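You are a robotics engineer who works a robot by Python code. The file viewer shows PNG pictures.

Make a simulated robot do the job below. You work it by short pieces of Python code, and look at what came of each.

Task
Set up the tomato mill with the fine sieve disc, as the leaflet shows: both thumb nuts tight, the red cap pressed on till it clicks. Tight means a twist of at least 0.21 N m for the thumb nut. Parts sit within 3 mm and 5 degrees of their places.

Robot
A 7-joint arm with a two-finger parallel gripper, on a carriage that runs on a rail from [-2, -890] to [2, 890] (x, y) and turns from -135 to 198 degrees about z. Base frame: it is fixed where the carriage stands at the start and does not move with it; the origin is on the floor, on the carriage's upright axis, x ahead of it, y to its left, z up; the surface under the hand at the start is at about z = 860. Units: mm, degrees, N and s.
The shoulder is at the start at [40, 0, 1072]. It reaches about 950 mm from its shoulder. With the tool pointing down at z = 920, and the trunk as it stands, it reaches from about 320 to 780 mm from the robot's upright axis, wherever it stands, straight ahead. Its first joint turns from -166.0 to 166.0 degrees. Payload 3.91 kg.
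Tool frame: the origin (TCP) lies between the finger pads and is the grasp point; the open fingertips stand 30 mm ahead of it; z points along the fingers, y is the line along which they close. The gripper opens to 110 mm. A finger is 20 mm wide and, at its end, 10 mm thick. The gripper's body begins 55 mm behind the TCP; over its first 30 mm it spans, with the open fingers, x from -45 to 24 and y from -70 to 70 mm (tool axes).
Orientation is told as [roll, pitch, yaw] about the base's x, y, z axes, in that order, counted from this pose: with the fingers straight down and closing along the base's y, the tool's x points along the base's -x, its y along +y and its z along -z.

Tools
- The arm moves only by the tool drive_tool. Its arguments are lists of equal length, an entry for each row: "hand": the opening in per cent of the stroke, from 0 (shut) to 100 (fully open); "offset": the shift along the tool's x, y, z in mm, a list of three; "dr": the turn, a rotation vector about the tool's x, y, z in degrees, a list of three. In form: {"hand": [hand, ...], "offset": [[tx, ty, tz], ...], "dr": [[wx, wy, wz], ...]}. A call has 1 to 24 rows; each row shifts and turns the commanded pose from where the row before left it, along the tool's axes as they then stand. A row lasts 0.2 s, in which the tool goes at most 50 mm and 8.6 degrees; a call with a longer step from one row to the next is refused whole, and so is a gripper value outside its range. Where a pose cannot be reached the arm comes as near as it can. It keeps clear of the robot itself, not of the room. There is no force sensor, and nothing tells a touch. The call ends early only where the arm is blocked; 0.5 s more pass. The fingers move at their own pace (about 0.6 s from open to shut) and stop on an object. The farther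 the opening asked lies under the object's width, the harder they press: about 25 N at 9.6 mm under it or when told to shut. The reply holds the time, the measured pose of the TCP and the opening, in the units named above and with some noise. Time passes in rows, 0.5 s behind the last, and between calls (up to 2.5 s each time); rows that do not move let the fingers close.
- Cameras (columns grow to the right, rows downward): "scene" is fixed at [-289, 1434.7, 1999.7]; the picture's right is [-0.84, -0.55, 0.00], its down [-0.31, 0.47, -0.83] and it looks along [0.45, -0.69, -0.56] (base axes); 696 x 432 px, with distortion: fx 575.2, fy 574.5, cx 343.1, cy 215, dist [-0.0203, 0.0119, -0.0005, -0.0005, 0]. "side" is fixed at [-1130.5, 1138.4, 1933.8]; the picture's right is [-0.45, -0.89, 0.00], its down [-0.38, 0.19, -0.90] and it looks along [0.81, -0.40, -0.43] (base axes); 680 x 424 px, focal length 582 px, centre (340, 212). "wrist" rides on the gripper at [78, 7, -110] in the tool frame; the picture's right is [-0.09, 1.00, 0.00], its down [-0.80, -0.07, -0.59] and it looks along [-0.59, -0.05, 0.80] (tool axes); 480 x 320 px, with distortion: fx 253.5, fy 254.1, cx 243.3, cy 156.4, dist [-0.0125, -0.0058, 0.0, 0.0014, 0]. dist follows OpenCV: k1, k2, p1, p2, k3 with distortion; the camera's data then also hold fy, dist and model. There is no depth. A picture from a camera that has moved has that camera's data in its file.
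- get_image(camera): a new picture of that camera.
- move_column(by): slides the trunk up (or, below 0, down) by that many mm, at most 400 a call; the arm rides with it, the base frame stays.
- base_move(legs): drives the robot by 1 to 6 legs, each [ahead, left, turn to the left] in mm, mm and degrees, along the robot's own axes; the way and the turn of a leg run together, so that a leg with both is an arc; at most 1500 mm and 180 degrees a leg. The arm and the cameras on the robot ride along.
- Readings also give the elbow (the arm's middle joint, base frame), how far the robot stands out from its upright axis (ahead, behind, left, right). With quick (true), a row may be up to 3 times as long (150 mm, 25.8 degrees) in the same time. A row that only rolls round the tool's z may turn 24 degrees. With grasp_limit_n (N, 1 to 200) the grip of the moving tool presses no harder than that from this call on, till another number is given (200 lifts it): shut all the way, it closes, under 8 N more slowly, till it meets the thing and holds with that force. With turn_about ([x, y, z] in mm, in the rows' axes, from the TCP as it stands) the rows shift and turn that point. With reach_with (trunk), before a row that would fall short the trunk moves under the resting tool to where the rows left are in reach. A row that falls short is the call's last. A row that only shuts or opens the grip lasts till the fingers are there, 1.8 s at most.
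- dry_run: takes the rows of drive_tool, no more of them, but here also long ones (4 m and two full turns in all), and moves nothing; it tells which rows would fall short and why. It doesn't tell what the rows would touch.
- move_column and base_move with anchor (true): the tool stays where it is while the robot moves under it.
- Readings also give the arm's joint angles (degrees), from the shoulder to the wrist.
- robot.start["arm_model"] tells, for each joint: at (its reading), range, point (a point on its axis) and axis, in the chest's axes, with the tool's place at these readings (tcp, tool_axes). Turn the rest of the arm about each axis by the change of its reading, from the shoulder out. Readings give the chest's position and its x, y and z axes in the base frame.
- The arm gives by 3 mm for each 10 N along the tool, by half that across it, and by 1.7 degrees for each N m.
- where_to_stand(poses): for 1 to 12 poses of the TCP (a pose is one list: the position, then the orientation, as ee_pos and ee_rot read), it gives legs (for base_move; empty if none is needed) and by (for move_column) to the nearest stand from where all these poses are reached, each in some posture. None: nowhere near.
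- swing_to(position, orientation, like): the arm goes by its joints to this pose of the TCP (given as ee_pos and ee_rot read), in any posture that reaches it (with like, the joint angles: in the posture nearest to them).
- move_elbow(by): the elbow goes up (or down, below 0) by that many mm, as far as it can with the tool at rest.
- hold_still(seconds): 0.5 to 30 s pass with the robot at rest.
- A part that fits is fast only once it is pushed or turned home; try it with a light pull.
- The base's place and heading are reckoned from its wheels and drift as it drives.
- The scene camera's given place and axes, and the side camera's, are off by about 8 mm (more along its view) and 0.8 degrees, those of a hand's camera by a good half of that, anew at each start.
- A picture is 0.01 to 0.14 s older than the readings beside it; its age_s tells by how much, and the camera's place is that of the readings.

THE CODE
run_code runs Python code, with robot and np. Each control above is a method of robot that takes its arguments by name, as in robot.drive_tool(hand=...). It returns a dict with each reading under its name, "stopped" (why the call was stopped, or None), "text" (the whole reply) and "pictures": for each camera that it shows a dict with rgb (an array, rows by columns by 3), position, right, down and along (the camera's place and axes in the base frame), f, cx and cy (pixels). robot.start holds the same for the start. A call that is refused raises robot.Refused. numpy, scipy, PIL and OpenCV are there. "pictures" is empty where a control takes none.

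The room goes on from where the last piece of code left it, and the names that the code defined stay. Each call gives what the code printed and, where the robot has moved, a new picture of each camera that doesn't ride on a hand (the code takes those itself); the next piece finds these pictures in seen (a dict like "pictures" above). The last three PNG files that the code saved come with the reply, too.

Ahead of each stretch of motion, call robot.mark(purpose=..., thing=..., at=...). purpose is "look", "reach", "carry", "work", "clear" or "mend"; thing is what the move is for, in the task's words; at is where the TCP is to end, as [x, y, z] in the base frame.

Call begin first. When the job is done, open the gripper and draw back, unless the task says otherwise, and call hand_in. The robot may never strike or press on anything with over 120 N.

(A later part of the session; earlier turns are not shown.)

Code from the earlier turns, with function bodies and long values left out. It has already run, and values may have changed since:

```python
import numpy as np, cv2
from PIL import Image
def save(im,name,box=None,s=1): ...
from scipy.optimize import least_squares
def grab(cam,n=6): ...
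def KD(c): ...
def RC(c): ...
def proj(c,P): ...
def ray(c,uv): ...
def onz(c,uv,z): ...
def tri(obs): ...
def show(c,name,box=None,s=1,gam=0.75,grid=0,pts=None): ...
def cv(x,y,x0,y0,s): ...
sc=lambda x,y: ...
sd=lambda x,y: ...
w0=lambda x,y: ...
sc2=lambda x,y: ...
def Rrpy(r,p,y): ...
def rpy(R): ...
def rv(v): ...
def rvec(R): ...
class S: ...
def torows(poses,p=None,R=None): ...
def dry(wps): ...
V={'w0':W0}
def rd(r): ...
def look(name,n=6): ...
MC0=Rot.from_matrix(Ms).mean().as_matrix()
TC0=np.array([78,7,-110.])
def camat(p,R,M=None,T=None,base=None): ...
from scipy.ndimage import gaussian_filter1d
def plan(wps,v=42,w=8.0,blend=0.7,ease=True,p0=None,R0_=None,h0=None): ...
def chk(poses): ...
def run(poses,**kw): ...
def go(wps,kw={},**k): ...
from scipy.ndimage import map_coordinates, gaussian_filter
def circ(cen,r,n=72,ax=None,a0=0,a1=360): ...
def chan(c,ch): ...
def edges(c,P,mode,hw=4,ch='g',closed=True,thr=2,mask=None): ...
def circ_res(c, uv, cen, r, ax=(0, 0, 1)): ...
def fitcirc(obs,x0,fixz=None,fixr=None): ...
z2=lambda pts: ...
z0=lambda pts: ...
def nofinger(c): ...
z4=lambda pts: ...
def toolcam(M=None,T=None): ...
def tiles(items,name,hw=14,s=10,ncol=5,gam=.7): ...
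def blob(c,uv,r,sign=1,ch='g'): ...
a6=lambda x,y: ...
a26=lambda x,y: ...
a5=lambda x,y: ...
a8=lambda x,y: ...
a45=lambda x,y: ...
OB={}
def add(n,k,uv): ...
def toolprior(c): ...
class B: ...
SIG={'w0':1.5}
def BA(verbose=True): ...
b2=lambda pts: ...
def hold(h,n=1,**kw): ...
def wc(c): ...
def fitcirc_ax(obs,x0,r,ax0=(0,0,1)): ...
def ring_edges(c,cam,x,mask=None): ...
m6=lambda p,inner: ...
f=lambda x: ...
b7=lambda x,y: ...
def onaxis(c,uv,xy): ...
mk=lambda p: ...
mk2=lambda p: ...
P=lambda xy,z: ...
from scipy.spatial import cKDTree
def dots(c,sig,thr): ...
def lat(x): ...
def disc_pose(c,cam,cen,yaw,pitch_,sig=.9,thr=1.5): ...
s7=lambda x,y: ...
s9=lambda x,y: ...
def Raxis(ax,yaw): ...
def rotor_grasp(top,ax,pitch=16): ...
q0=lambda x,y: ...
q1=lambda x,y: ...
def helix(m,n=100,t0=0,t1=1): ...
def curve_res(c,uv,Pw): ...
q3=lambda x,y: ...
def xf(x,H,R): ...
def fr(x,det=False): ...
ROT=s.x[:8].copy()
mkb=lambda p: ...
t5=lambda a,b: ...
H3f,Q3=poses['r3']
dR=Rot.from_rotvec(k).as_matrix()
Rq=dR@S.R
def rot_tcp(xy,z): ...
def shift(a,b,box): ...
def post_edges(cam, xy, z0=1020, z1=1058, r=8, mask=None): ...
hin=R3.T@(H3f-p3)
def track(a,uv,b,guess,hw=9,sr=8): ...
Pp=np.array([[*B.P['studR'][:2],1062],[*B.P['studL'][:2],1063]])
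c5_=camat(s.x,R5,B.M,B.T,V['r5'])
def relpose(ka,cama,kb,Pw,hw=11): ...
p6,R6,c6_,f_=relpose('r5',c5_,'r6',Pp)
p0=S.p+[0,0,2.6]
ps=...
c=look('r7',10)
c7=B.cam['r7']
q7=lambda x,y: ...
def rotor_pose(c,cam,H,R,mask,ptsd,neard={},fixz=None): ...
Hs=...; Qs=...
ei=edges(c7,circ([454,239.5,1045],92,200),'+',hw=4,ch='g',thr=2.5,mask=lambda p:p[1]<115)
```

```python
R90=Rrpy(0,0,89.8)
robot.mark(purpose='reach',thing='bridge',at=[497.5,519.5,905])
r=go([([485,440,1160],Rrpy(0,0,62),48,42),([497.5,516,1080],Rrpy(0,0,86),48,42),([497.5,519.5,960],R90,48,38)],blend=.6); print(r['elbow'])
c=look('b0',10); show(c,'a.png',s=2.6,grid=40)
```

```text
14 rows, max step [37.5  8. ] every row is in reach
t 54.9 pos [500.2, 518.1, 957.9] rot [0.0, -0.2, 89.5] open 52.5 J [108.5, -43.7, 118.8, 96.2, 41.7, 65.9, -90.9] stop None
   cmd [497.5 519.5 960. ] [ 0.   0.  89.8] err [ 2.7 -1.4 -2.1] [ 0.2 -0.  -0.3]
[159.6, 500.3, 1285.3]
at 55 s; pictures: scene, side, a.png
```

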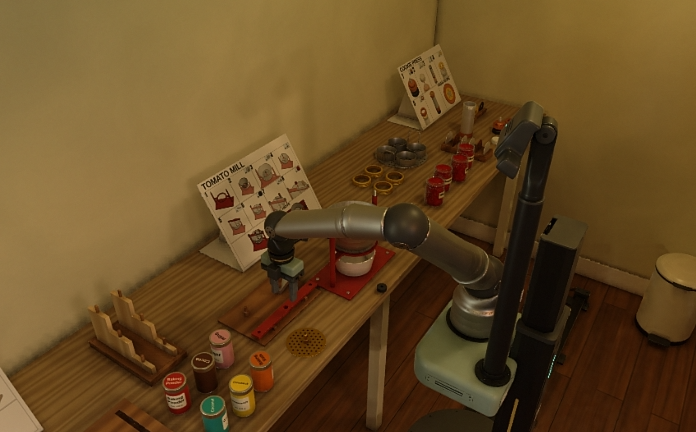

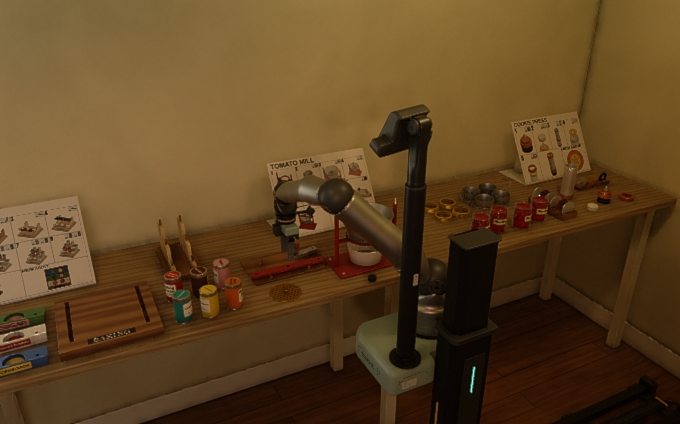

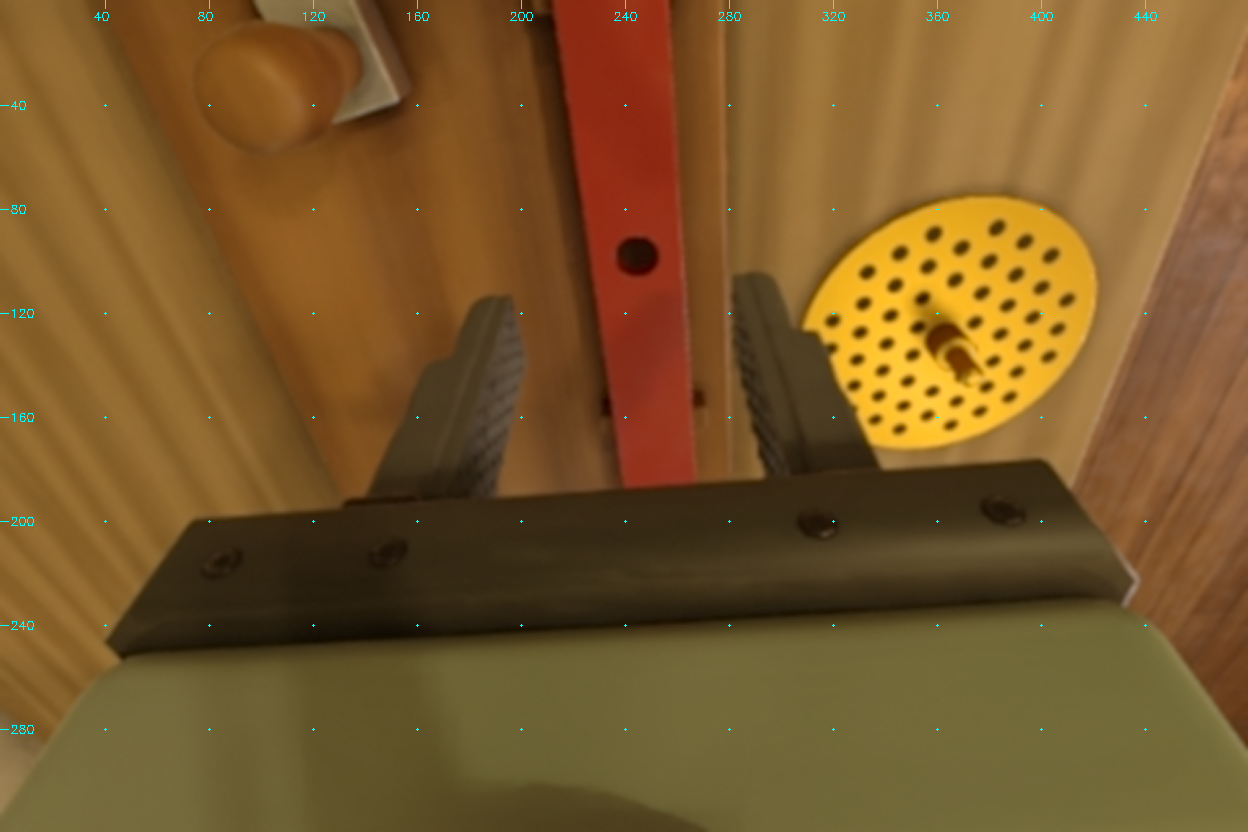

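```python
cb=wc(V['b0']); print(toolprior(V['b0'])[0],V['b0']['position']-RC(V['b0']).T@MC0@TC0)
ua=dots(V['d0'],2.6,12); ua=ua[(ua[:,0]>325)&(ua[:,1]<130)&(ua[:,1]>8)]; Pa=onz(B.cam['d0'],ua,860)
ub=dots(V['b0'],2.0,14); ub=ub[(ub[:,0]>316)&(ub[:,0]<415)&(ub[:,1]>84)&(ub[:,1]<170)]; Pb=onz(cb,ub,860)
gc=Pa.mean(0); d,j=cKDTree(Pb[:,:2]).query(Pa[:,:2]); ok=(d<4)&(np.linalg.norm(Pa-gc,axis=1)>28)
print(ok.sum(),np.median(Pb[j[ok]]-Pa[ok],0),(Pb[j[ok]]-Pa[ok]).std(0))
med=np.median(Pb[j[ok]]-Pa[ok],0); ok&=np.linalg.norm(Pb[j]-Pa-med,axis=1)<.8
idx=np.nonzero(ok)[0]; idx=idx[np.argsort(np.arctan2(*(Pa[idx]-gc)[:,1::-1].T))][::max(1,len(idx)//6)]
for n,i in enumerate(idx): add('g%d'%n,'d0',ua[i]); add('g%d'%n,'b0',ub[j[i]])
add('brC','b0',blob(V['b0'],a26(637,256),7.5,-1,'R'))
SIG['b0']=1.0
BA(False); cb=B.cam['b0']; print(B.tool['b0'][0],rpy(B.tool['b0'][1]),[B.P[n] for n in('brC','g0','g3')])
def line_edges(cam,A,Bp,n,mode,hw=4,ch='red',thr=4,mask=None):
    Pl=np.linspace(A,Bp,n); return edges(cam,Pl,mode,hw=hw,ch=ch,closed=False,thr=thr,mask=mask)
for sg in(-1,1):
    e=line_edges(cb,[497.5+sg*14,462,885],[497.7+sg*14,605,885],40,'abs',mask=lambda p:p[1]<148 or 165<p[1]<182); Pw=onz(cb,e,885); k=np.polyfit(Pw[:,1]-519.5,Pw[:,0],1); print(sg,len(e),k[1],np.degrees(k[0]),np.std(Pw[:,0]-np.polyval(k,Pw[:,1]-519.5)))
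e=edges(cb,circ(B.P['brC'],6.7,40),'+',hw=3,ch='R',thr=3); print('hole',fitcirc([(cb,e)],np.r_[B.P['brC'],6.7],fixz=885))
cr0=B.cam['r0']; e=edges(cr0,circ(B.P['brL'],5,40),'+',hw=2.5,ch='R',thr=3); print('end hole',fitcirc([(cr0,e)],np.r_[B.P['brL'],5],fixz=885))
show(V['d0'],'a.png',(360,140,480,220),10,grid=10,pts=proj(B.cam['d0'],[[483.5,y,z] for y in(600,620,640,650) for z in(885,880,875)]))
```

```text
[498.99 518.79 958.57] [499.26 518.77 957.81]
37 [-2.06  2.61  0.  ] [0.33 0.4  0.  ]
mount [-0.21  0.07 -0.4   0.67  2.12 -4.48  9.05 -0.64] sd [0.08 0.08 0.07 0.5  0.31 0.9  0.19 0.67]
[500.1  517.01 958.37] [-0.03 -0.01 89.55] [array([496.7 , 519.54, 885.72]), array([356.21, 568.95, 860.81]), array([429.07, 562.49, 861.15])]
-1 35 483.76705368408665 0.3843186271463984 0.28540770187247433
1 35 512.5072135432165 0.3294454976688058 0.12201750975107142
hole (array([496.75, 520.08, 885.  ,   6.38]), np.float64(0.12040247574726169))
end hole (array([497.6 , 634.79, 885.  ,   4.4 ]), np.float64(0.05335664706660502))
at 55 s; pictures: a.png
```

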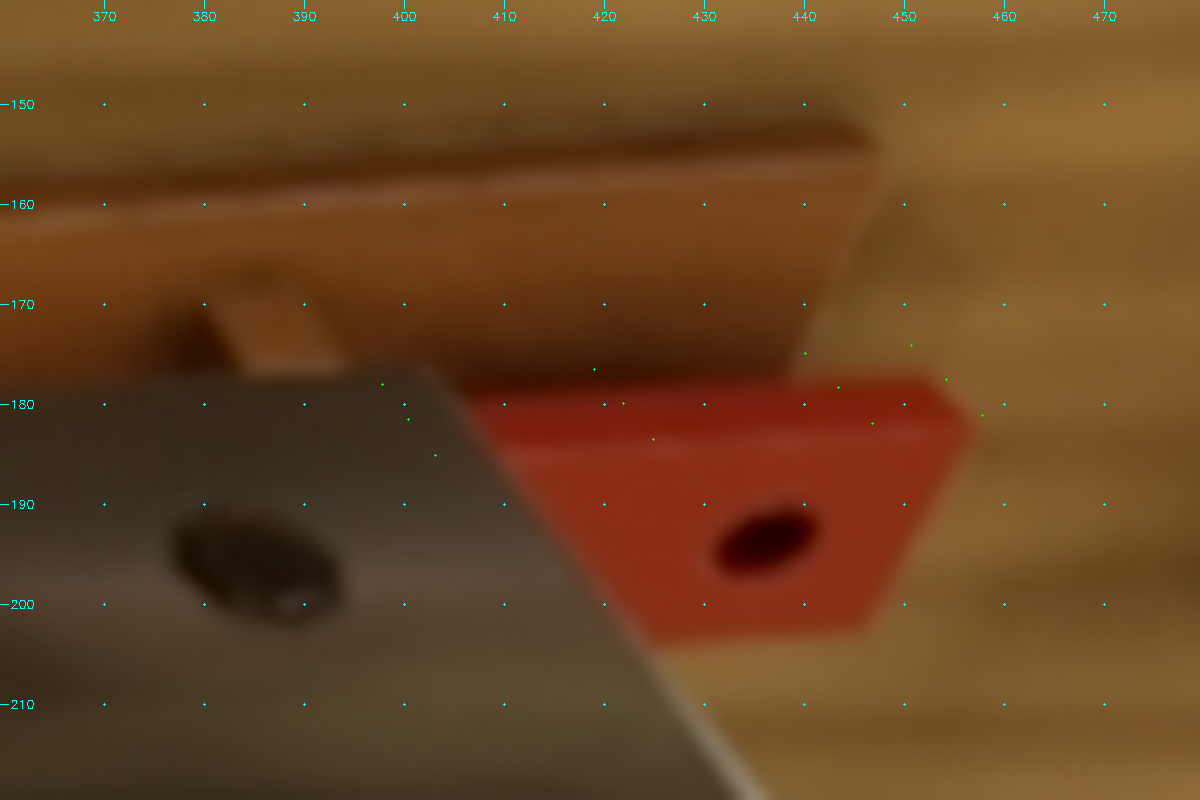

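```python
show(V['b0'],'a.png',(205,60,285,130),14,grid=10,pts=np.r_[proj(cb,[[496.75+s*13,y,885] for s in(-1,1) for y in np.arange(490,550,3)]),proj(cb,circ([496.75,520.1,885],6.5,24))])
for v in(20,60,98,130):
    print(v,np.round(V['b0']['rgbf'][v,int(212+v*.13):int(212+v*.13)+12,0]).astype(int),np.round(V['b0']['rgbf'][v,int(251+v*.055):int(251+v*.055)+12,1]).astype(int))
```

```text
20 [ 37  59  83  95  99 100 101 101 101 101 101 101] [23 23 23 24 27 33 32 30 34 35 36 36]
60 [ 35  49  75  96 105 108 109 109 109 109 109 109] [19 19 20 20 24 30 33 31 32 33 35 36]
98 [ 37  42  61  85 101 107 108 108 108 108 107 102] [24 24 24 24 26 33 41 36 34 36 37 39]
130 [39 40 47 66 86 95 99 99 98 97 96 95] [26 26 27 28 30 40 47 41 37 38 39 40]
at 55 s; pictures: a.png
```

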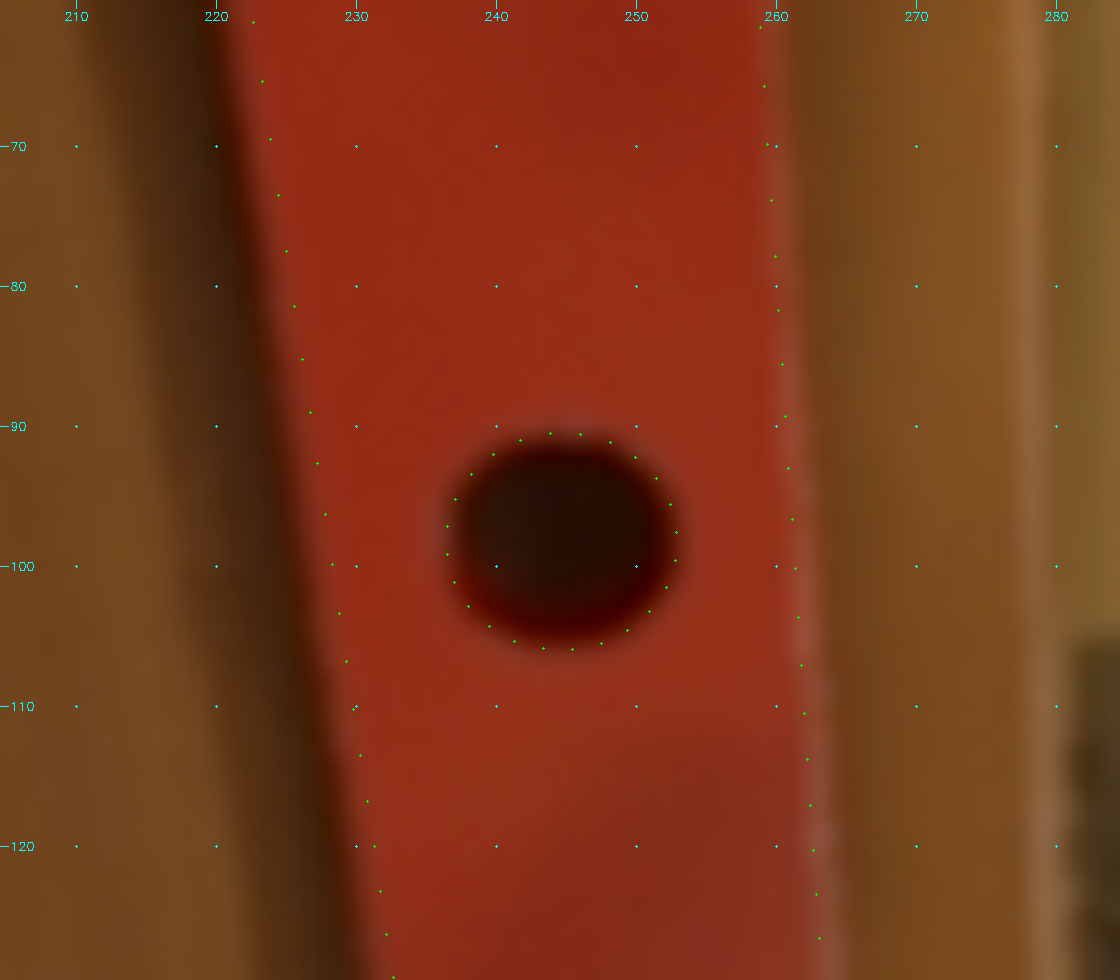

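```python
dev=B.tool['b0'][0]-S.p
gb=np.array([496.75,520.1,903.5])-.8*dev
robot.mark(purpose='reach',thing='bridge',at=[496.8,520,903.5])
ps=plan([(gb+[0,0,16],R90,42,20),(gb,R90,38,8)],blend=.5)+[(gb,R90,0)]*3
chk(ps); r=run(ps)
c=look('b1',8); c['loaded']=True; show(c,'a.png',(140,0,340,190),6,grid=20)
```

```text
8 rows, max step [17.9  0. ] every row is in reach
t 57.0 pos [496.4, 522.1, 905.3] rot [0.1, -0.2, 89.5] open 27.8 J [109.6, -47.4, 122.3, 98.9, 45.8, 60.6, -93.1] stop None
   cmd [494.67 522.1  904.8 ] [ 0.   0.  89.8] err [1.73 0.   0.5 ] [ 0.2  0.1 -0.3]
at 57 s; pictures: scene, side, a.png
```

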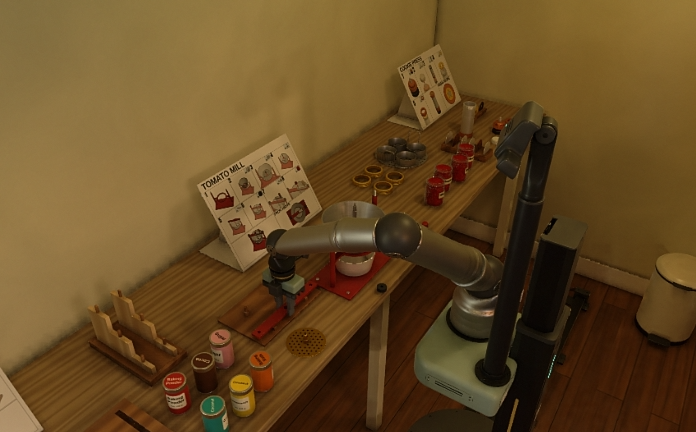

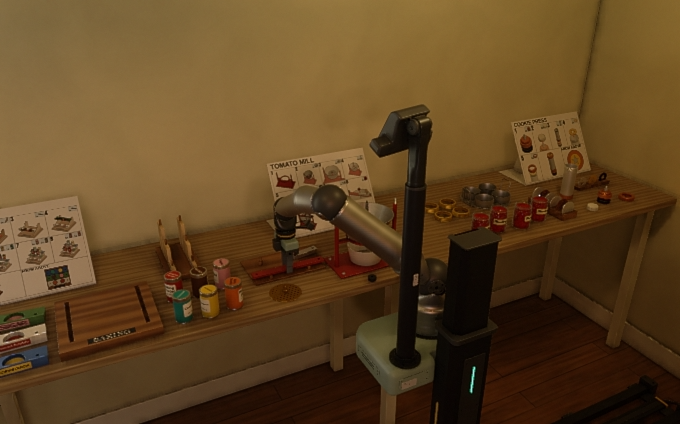

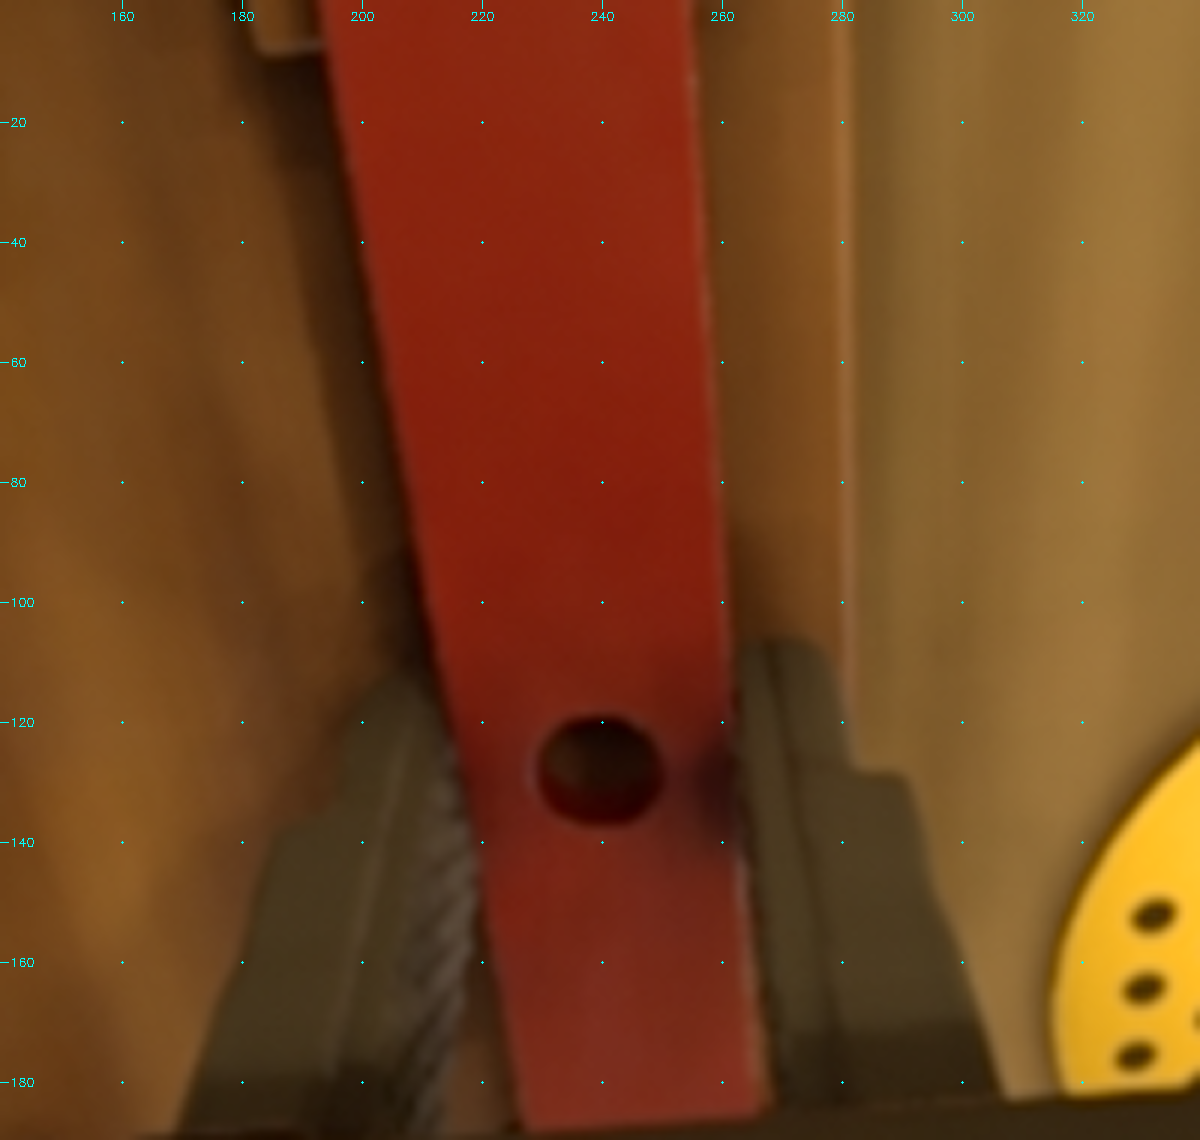

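```python
R90b=Rrpy(0,0,90.1)
robot.mark(purpose='carry',thing='bridge',at=[452.4,239.5,1089])
r=go([(gb+[0,0,25],R90,0,18),([490,515,1150],R90,0,45),([453,262,1152],R90b,0,42),([451.6,240.3,1148],R90b,0,18),([451.6,240.3,1130],R90b,0,9)],blend=.6); print(r['elbow'])
c=look('b2',10); show(c,'a.png',s=2.6,grid=40)
SC8=grab('scene',16);SD8=grab('side',16); show(SC8,'b.png',(315,165,395,250),12,grid=10)
```

```text
17 rows, max step [44.1  0. ] every row is in reach
t 60.9 pos [452.1, 240.4, 1130.6] rot [0.1, -0.2, 90.2] open 27.8 J [108.3, -14.3, 95.7, 103.5, 14.9, 75.7, -106.3] stop None
   cmd [ 451.6  240.3 1130. ] [ 0.   0.  90.1] err [0.5 0.1 0.6] [0.2 0.1 0.1]
[108.1, 331.2, 1391.5]
at 61 s; pictures: scene, side, a.png, b.png
```

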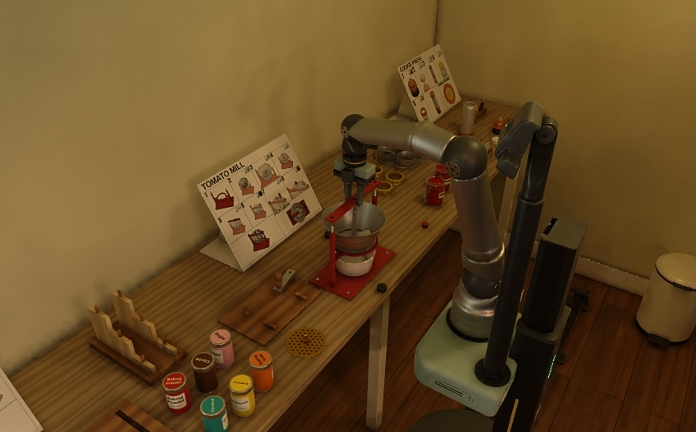

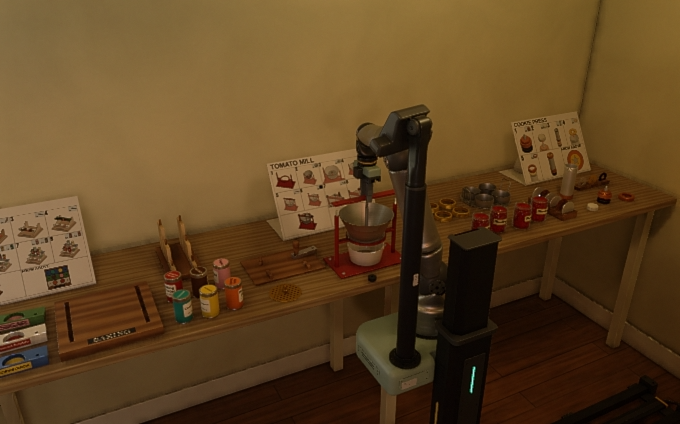

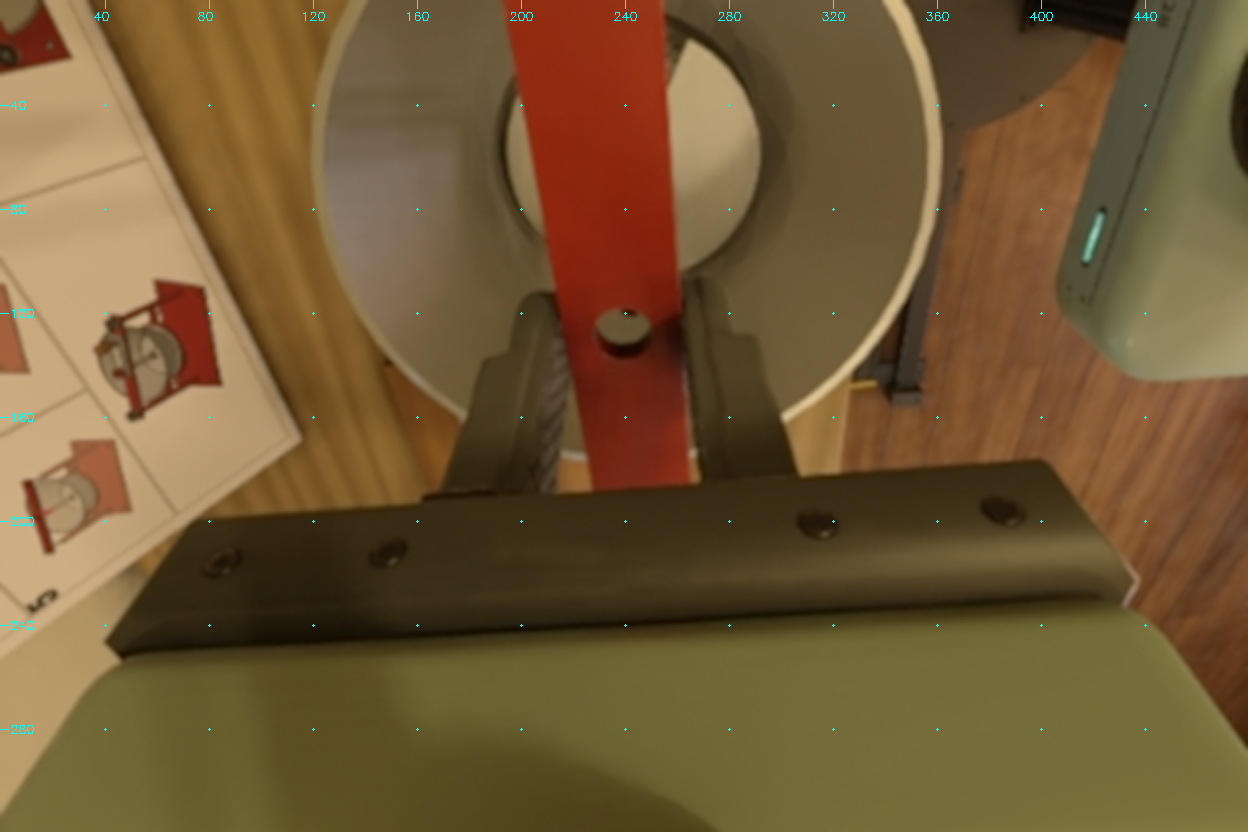

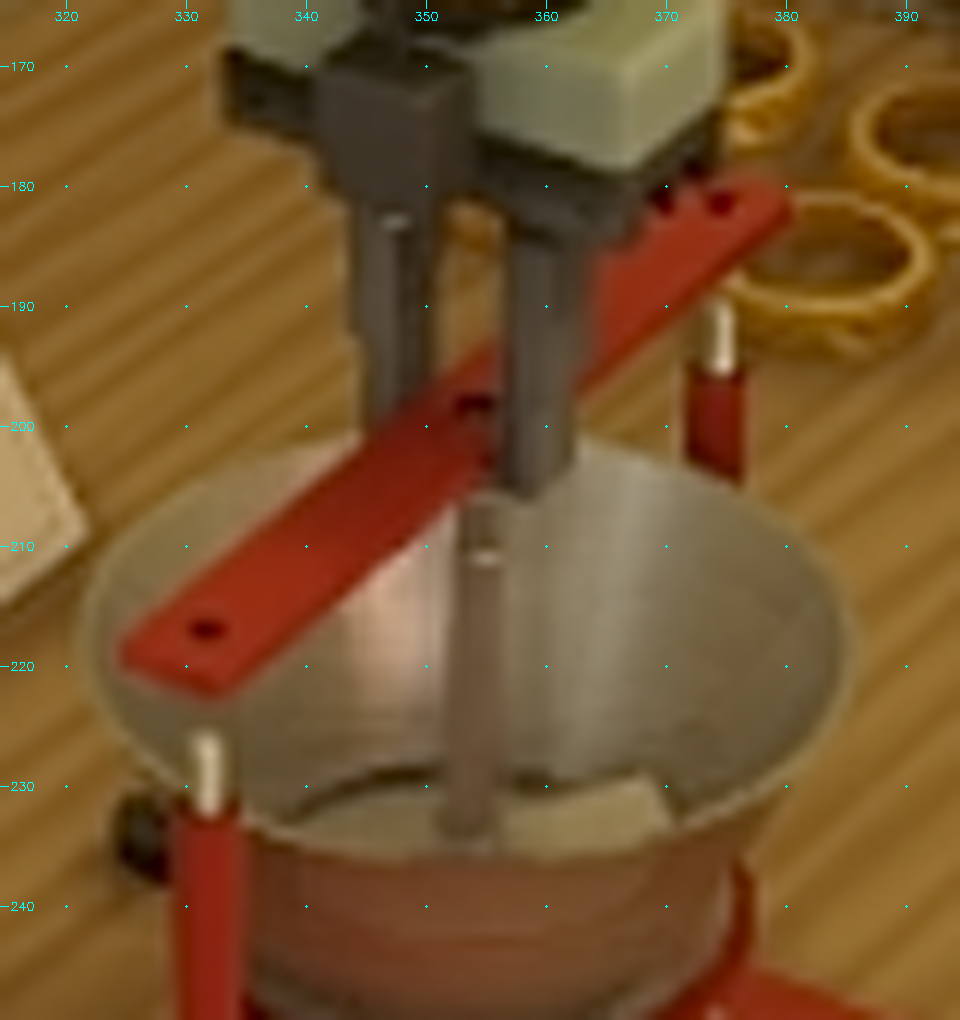

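```python
def bar_pose(k,zt=None):
    # in tool coordinates
    c={**toolcam(B.M,B.T),'rgbf':V[k]['rgbf']}
    es=[line_edges(c,[66,s*14,20],[-42,s*14,20],50,'abs',hw=3,ch='G' if k!='b1' else 'R',thr=2,mask=lambda p:p[1]<100 or 160<p[1]<180) for s in(-1,1)]
    e=edges(c,circ([1,0,20],6.5,48),'abs',hw=3.5,ch='red' if k!='b1' else 'R',thr=3)
    return c,es,e
cb2=wc(V['b2']); p2,R2=toolprior(V['b2']); print(p2,rpy(R2))
ei=edges(cb2,circ([454,239.8,1044.5],92.3,200),'+',hw=3.5,ch='g',thr=2.5,mask=lambda p:p[1]<150 and not 190<p[0]<270); xr,s_=fitcirc([(cb2,ei)],[454,240,1044,92],fixr=92.3); print('rim',len(ei),xr,s_)
eb=edges(cb2,helix(ROT[:4],120,.01,.99)@Qs.T+Hs,'-',hw=3,ch='g',closed=False,thr=4,mask=lambda p:p[0]>266 or p[0]<200+p[1]*.08)
s=least_squares(lambda x:curve_res(cb2,eb,helix(ROT[:4],400)@Qs.T+Hs+x),np.zeros(3),loss='soft_l1',f_scale=.3); print('blade shift',len(eb),s.x,s.fun.std())
print('leafBL',proj(cb2,B.P['leafBL'])*2.6)
for k in('b1','b2'):
    c,es,e=bar_pose(k)
    for z in(19,20,21):
        o=[]
        for q in es:
            Pw=onz(c,q,z); kk=np.polyfit(Pw[:,0],Pw[:,1],1); o+=[len(q),kk[1],np.degrees(kk[0]),np.std(Pw[:,1]-np.polyval(kk,Pw[:,0]))]
        print(k,z,np.round(o,2).tolist(),fitcirc([(c,e)],[1,0,z,6.5],fixz=z))
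show(V['b2'],'a.png',(180,0,300,190),6,pts=np.r_[es[0],es[1],e,eb],grid=20)
show(SD8,'b.png',(325,180,405,235),14,grid=10)
```

```text
[ 452.19  240.58 1129.95] [ 0.1  -0.08 90.12]
rim 63 [ 451.71  240.85 1044.86   92.3 ] 0.10515925416887828
blade shift 69 [-2.18  0.98  0.94] 0.14766912112299957
leafBL [[299.04 439.2 ]]
b1 19 [29.0, -13.83, -0.2, 0.05, 29.0, 14.62, -0.79, 0.16] (array([ 1.69,  0.19, 19.  ,  6.47]), np.float64(0.13435109939905424))
b1 20 [29.0, -14.0, -0.2, 0.05, 29.0, 14.65, -0.79, 0.16] (array([ 1.11,  0.13, 20.  ,  6.51]), np.float64(0.13435109450670063))
b1 21 [29.0, -14.18, -0.2, 0.05, 29.0, 14.68, -0.79, 0.17] (array([ 0.54,  0.06, 21.  ,  6.56]), np.float64(0.13435109883209767))
b2 19 [28.0, -13.63, -0.16, 0.09, 28.0, 14.47, -1.11, 0.56] (array([ 2.97,  0.36, 19.  ,  6.01]), np.float64(1.1324072382380472))
b2 20 [28.0, -13.81, -0.16, 0.09, 28.0, 14.5, -1.11, 0.57] (array([ 2.4 ,  0.29, 20.  ,  6.05]), np.float64(1.1324068938333103))
b2 21 [28.0, -13.98, -0.16, 0.09, 28.0, 14.53, -1.11, 0.57] (array([ 1.84,  0.23, 21.  ,  6.1 ]), np.float64(1.1324071187681548))
at 61 s; pictures: a.png, b.png
```

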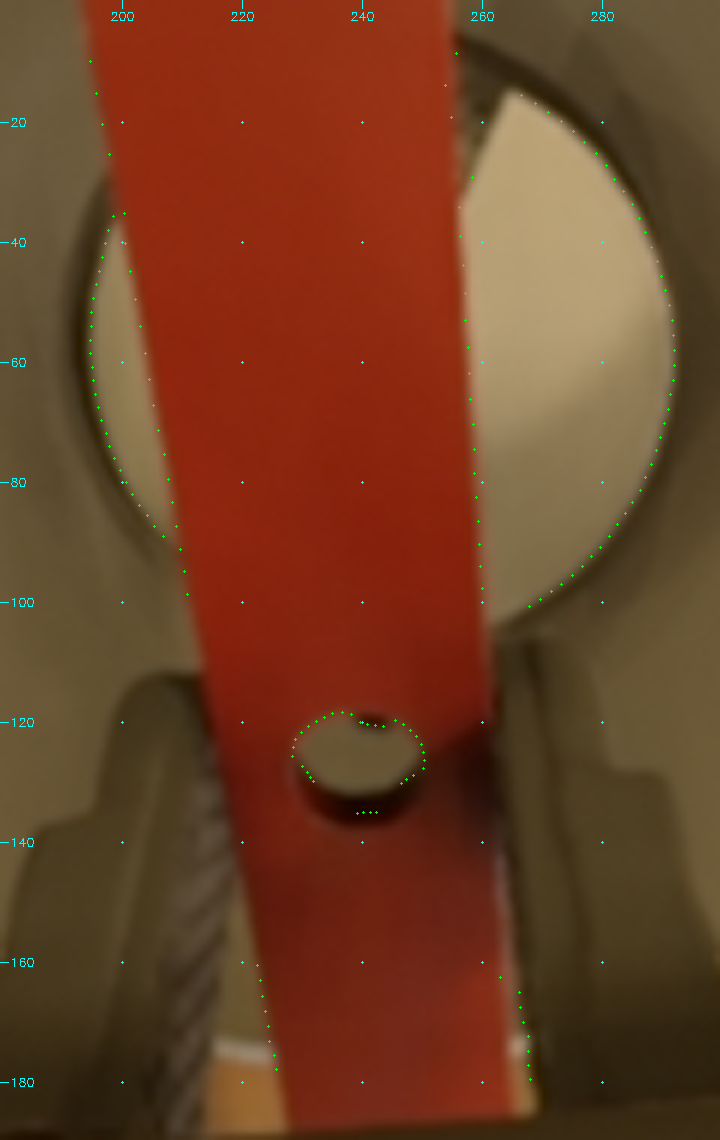

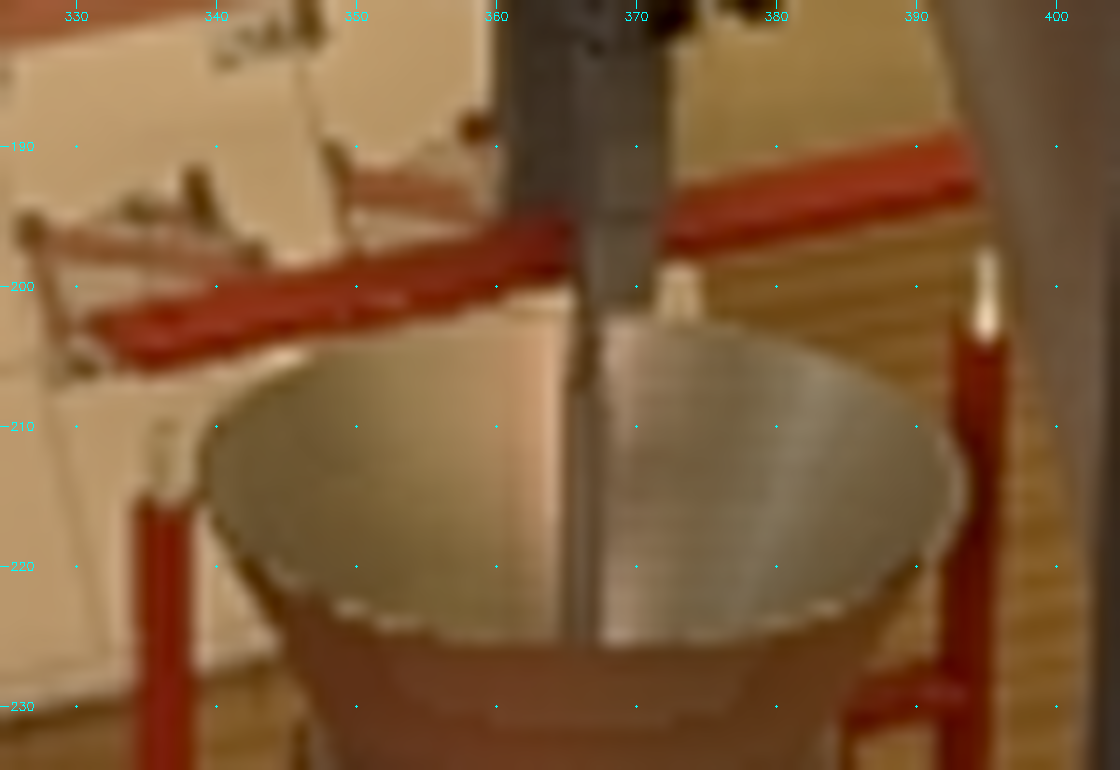

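```python
tcm=toolcam(B.M,B.T)
def prof(c,cam,s,xs,z=20):
    ys=np.arange(-3,3.01,.1)+s*14; out=[]
    for x in xs:
        Pq=np.array([[xx,y,z] for xx in(x-2,x-1,x,x+1,x+2) for y in ys]); uv=proj(cam,Pq)
        out.append(np.stack([map_coordinates(c['rgbf'][...,i],[uv[:,1],uv[:,0]],order=3).reshape(5,-1).mean(0) for i in range(3)],1))
    return ys,np.array(out)
xs=np.array([62,55,48,40,32,24,16,-20,-28,-36,-42])
rows=[]
for k in('b1','b2'):
    for s_ in(-1,1):
        ys,pr=prof(V[k],tcm,s_,xs); rows.append(cv2.resize((np.clip(pr/255*1.6,0,1)**.7*255).astype(np.uint8),(610,330),interpolation=cv2.INTER_NEAREST))
im=np.vstack([np.hstack(rows[:2]),np.hstack(rows[2:])]); im[:,305]=(0,255,0); im[:,915]=(0,255,0); Image.fromarray(im).save('a.png')
cs={**B.cam['SC'],'rgbf':SC8['rgbf']}
hL=blob(SC8,cv(207,629,315,165,12),1.3,-1,'R');hC=blob(SC8,cv(475,404,315,165,12),1.6,-1,'R');hR=blob(SC8,cv(721,203,315,165,12),1.2,-1,'R')
def colc(c,v0,v1,u,hw,ch):
    G=chan(c,ch); o=[]
    for v in range(v0,v1):
        pr=gaussian_filter1d(map_coordinates(G,[np.full(121,v),u+np.linspace(-6,6,121)],order=3),4,order=1); xs_=np.linspace(-6,6,121)
        l=np.argmax(np.where((xs_<0)&(xs_>-hw-1.5),abs(pr),0)); r_=np.argmax(np.where((xs_>0)&(xs_<hw+1.5),abs(pr),0)); o.append((u+(xs_[l]+xs_[r_])/2,v))
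    return np.mean(o,0)
for n,h,pc,xy in(('L',hL,colc(SC8,236,250,331.8,3,'red'),B.P['studL']),('R',hR,colc(SC8,196,202,374.2,2.5,'red'),B.P['studR']),('C',hC,colc(SC8,213,222,353.9,2,'g'),np.array([452.7,238.9,0]))):
    z=onaxis(cs,pc,xy[:2])[2]; du=pc[0]-proj(cs,P(xy[:2],z))[0,0]; q=onaxis(cs,h,xy[:2]); d=h[0]-du-proj(cs,P(xy[:2],q[2]))[0,0]
    print(n,h,pc,'post off px %.2f'%du,'hole z %.1f'%q[2],'hole right of post by %.2f mm'%(d*np.linalg.norm(q-cs['position'])/575))
```

```text
L [331.69 217.01] [331.63 242.5 ] post off px -0.51 hole z 1113.0 hole right of post by 0.51 mm
R [374.1  180.67] [374.1 198.5] post off px -0.11 hole z 1115.8 hole right of post by -2.37 mm
C [355.88 198.52] [354.04 217.  ] post off px 0.04 hole z 1112.2 hole right of post by 4.17 mm
at 61 s; pictures: a.png
```

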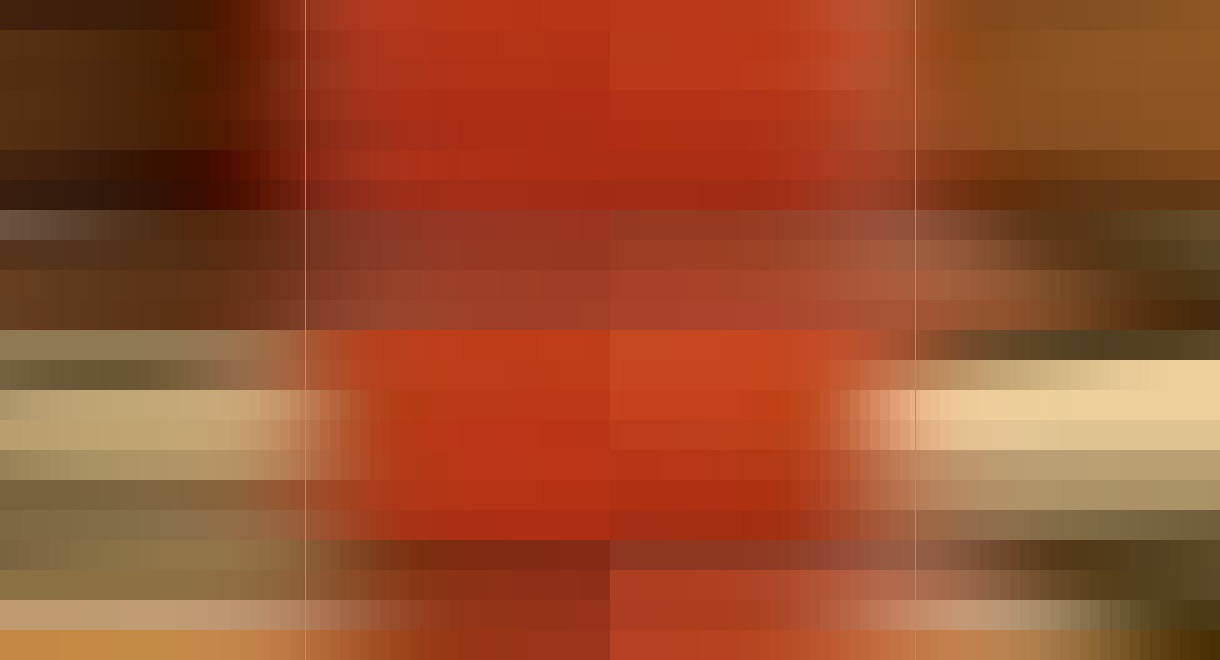

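```python
p0=S.p.copy(); R90c=Rrpy(0,0,89.75)
robot.mark(purpose='carry',thing='bridge',at=[451,241,1089])
r=run([(p0+d,R90c,0) for d in np.array([[-1.2,.5,-2],[-1.6,.7,-6],[-1.6,.7,-11],[-1.6,.7,-15],[-1.6,.7,-17]])])
c=look('b3',10); cb3=wc(c); p3_,R3_=toolprior(c); print(p3_,rpy(R3_))
def rimfix(cam,mask=lambda p:p[1]<150 and not 185<p[0]<275):
    ei=edges(cam,circ([452.5,240.5,1044.5],92.3,200),'+',hw=5,ch='g',thr=2.5,mask=mask); xr,s_=fitcirc([(cam,ei)],[454,240,1044,92],fixr=92.3); print('rim',len(ei),xr,s_); return np.array([454,239.8,1044.5])-xr[:3]
d=rimfix(cb3); print('tool',p3_+d,'hole',p3_+d+R3_@[1.1,.13,20])
cb3=camat(p3_+d,R3_,B.M,B.T,c)
show(c,'a.png',(215,105,265,150),20,grid=10,gam=.55,pts=np.r_[proj(cb3,circ([452.8,238.9,1095.7],2.5,16)),proj(tcm,circ([1.1,.13,20],6.5,40))])
SC9=grab('scene',20); show(SC9,'b.png',(320,175,390,245),14,grid=10)
```

```text
t 62.2 pos [450.6, 242.3, 1112.0] rot [0.2, -0.2, 89.6] open 27.8 J [108.5, -14.9, 96.3, 105.9, 15.7, 73.2, -106.3] stop None
   cmd [ 450.  241. 1113.] [ 0.    0.   89.75] err [ 0.6  1.3 -1. ] [ 0.2   0.2  -0.15]
[ 450.51  241.73 1112.7 ] [ 0.08 -0.14 89.6 ]
rim 63 [ 451.71  240.74 1044.5    92.3 ] 0.1175884067807485
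tool [ 452.8   240.8  1112.71] hole [ 452.63  239.75 1092.7 ]
at 62 s; pictures: scene, side, a.png, b.png
```

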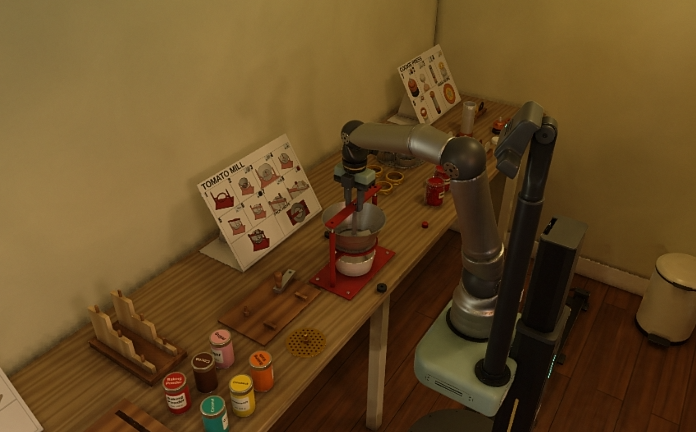

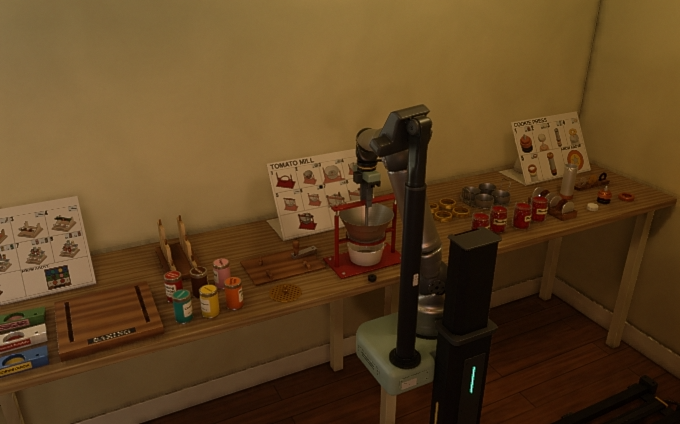

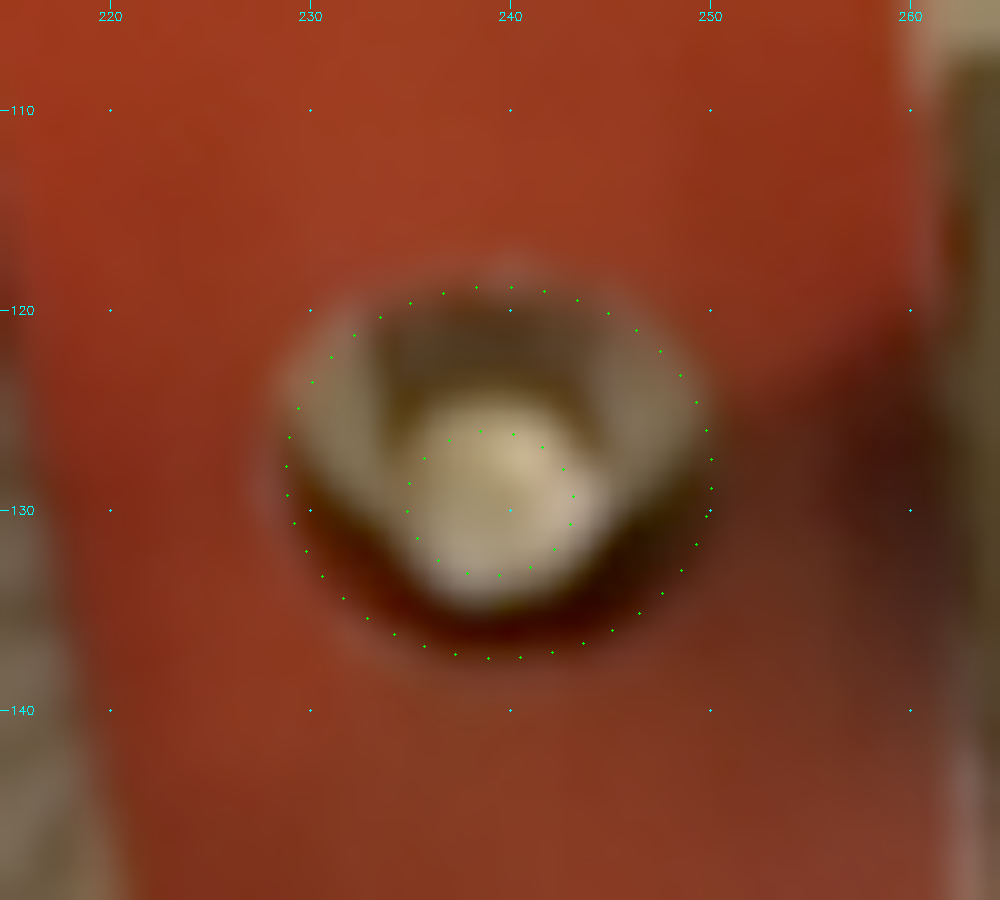

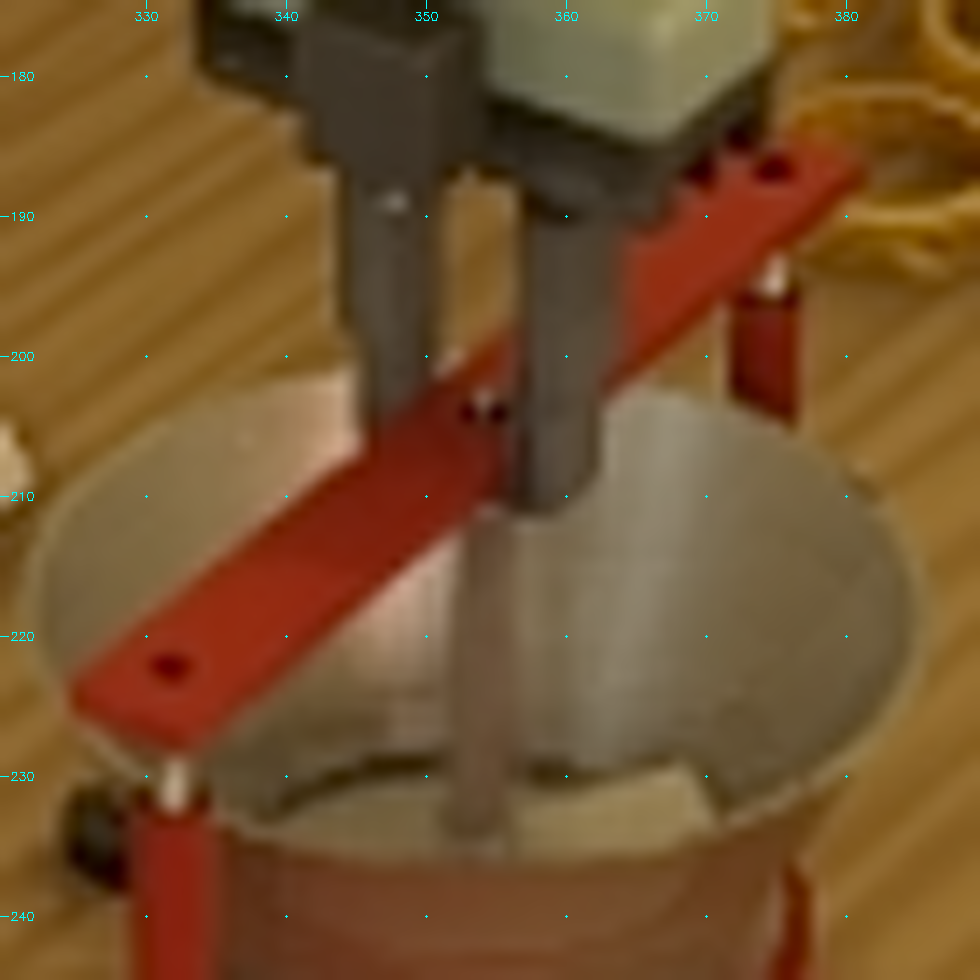

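```python
p0=S.p.copy()
r=run([(p0+d,R90c,0) for d in np.array([[-.15,-.4,-1.5],[-.15,-.4,-3.5],[-.15,-.4,-5.5],[-.15,-.4,-7.5],[-.15,-.4,-9]])])
c=look('b4',8); cb4=wc(c); p4_,R4_=toolprior(c); print(p4_,rpy(R4_))
d=rimfix(cb4); print('tool',p4_+d,'hole',p4_+d+R4_@[1.1,.13,20]); print(shift(V['b3'],c,(188,10,215,30)))
show(c,'a.png',(180,0,300,190),6,grid=20,gam=.55,pts=np.r_[proj(tcm,circ([1.1,.13,20],6.5,40)),proj(tcm,[[x,s*14,20] for x in range(-40,66,5) for s in(-1,1)])])
SC9=grab('scene',12); show(SC9,'b.png',(320,175,390,245),14,grid=10)
```

```text
t 63.4 pos [450.7, 240.0, 1104.7] rot [0.2, -0.2, 89.5] open 27.8 J [109.5, -15.4, 97.2, 107.0, 16.3, 72.0, -107.0] stop None
   cmd [ 449.85  240.6  1104.  ] [ 0.    0.   89.75] err [ 0.85 -0.6   0.7 ] [ 0.2   0.2  -0.25]
[ 450.16  240.82 1104.56] [ 0.11 -0.13 89.58]
rim 79 [ 451.3   240.71 1045.36   92.3 ] 0.10462795319697006
tool [ 452.86  239.91 1103.7 ] hole [ 452.68  238.86 1083.7 ]
[0.05 0.81 0.97]
at 63 s; pictures: scene, side, a.png, b.png
```

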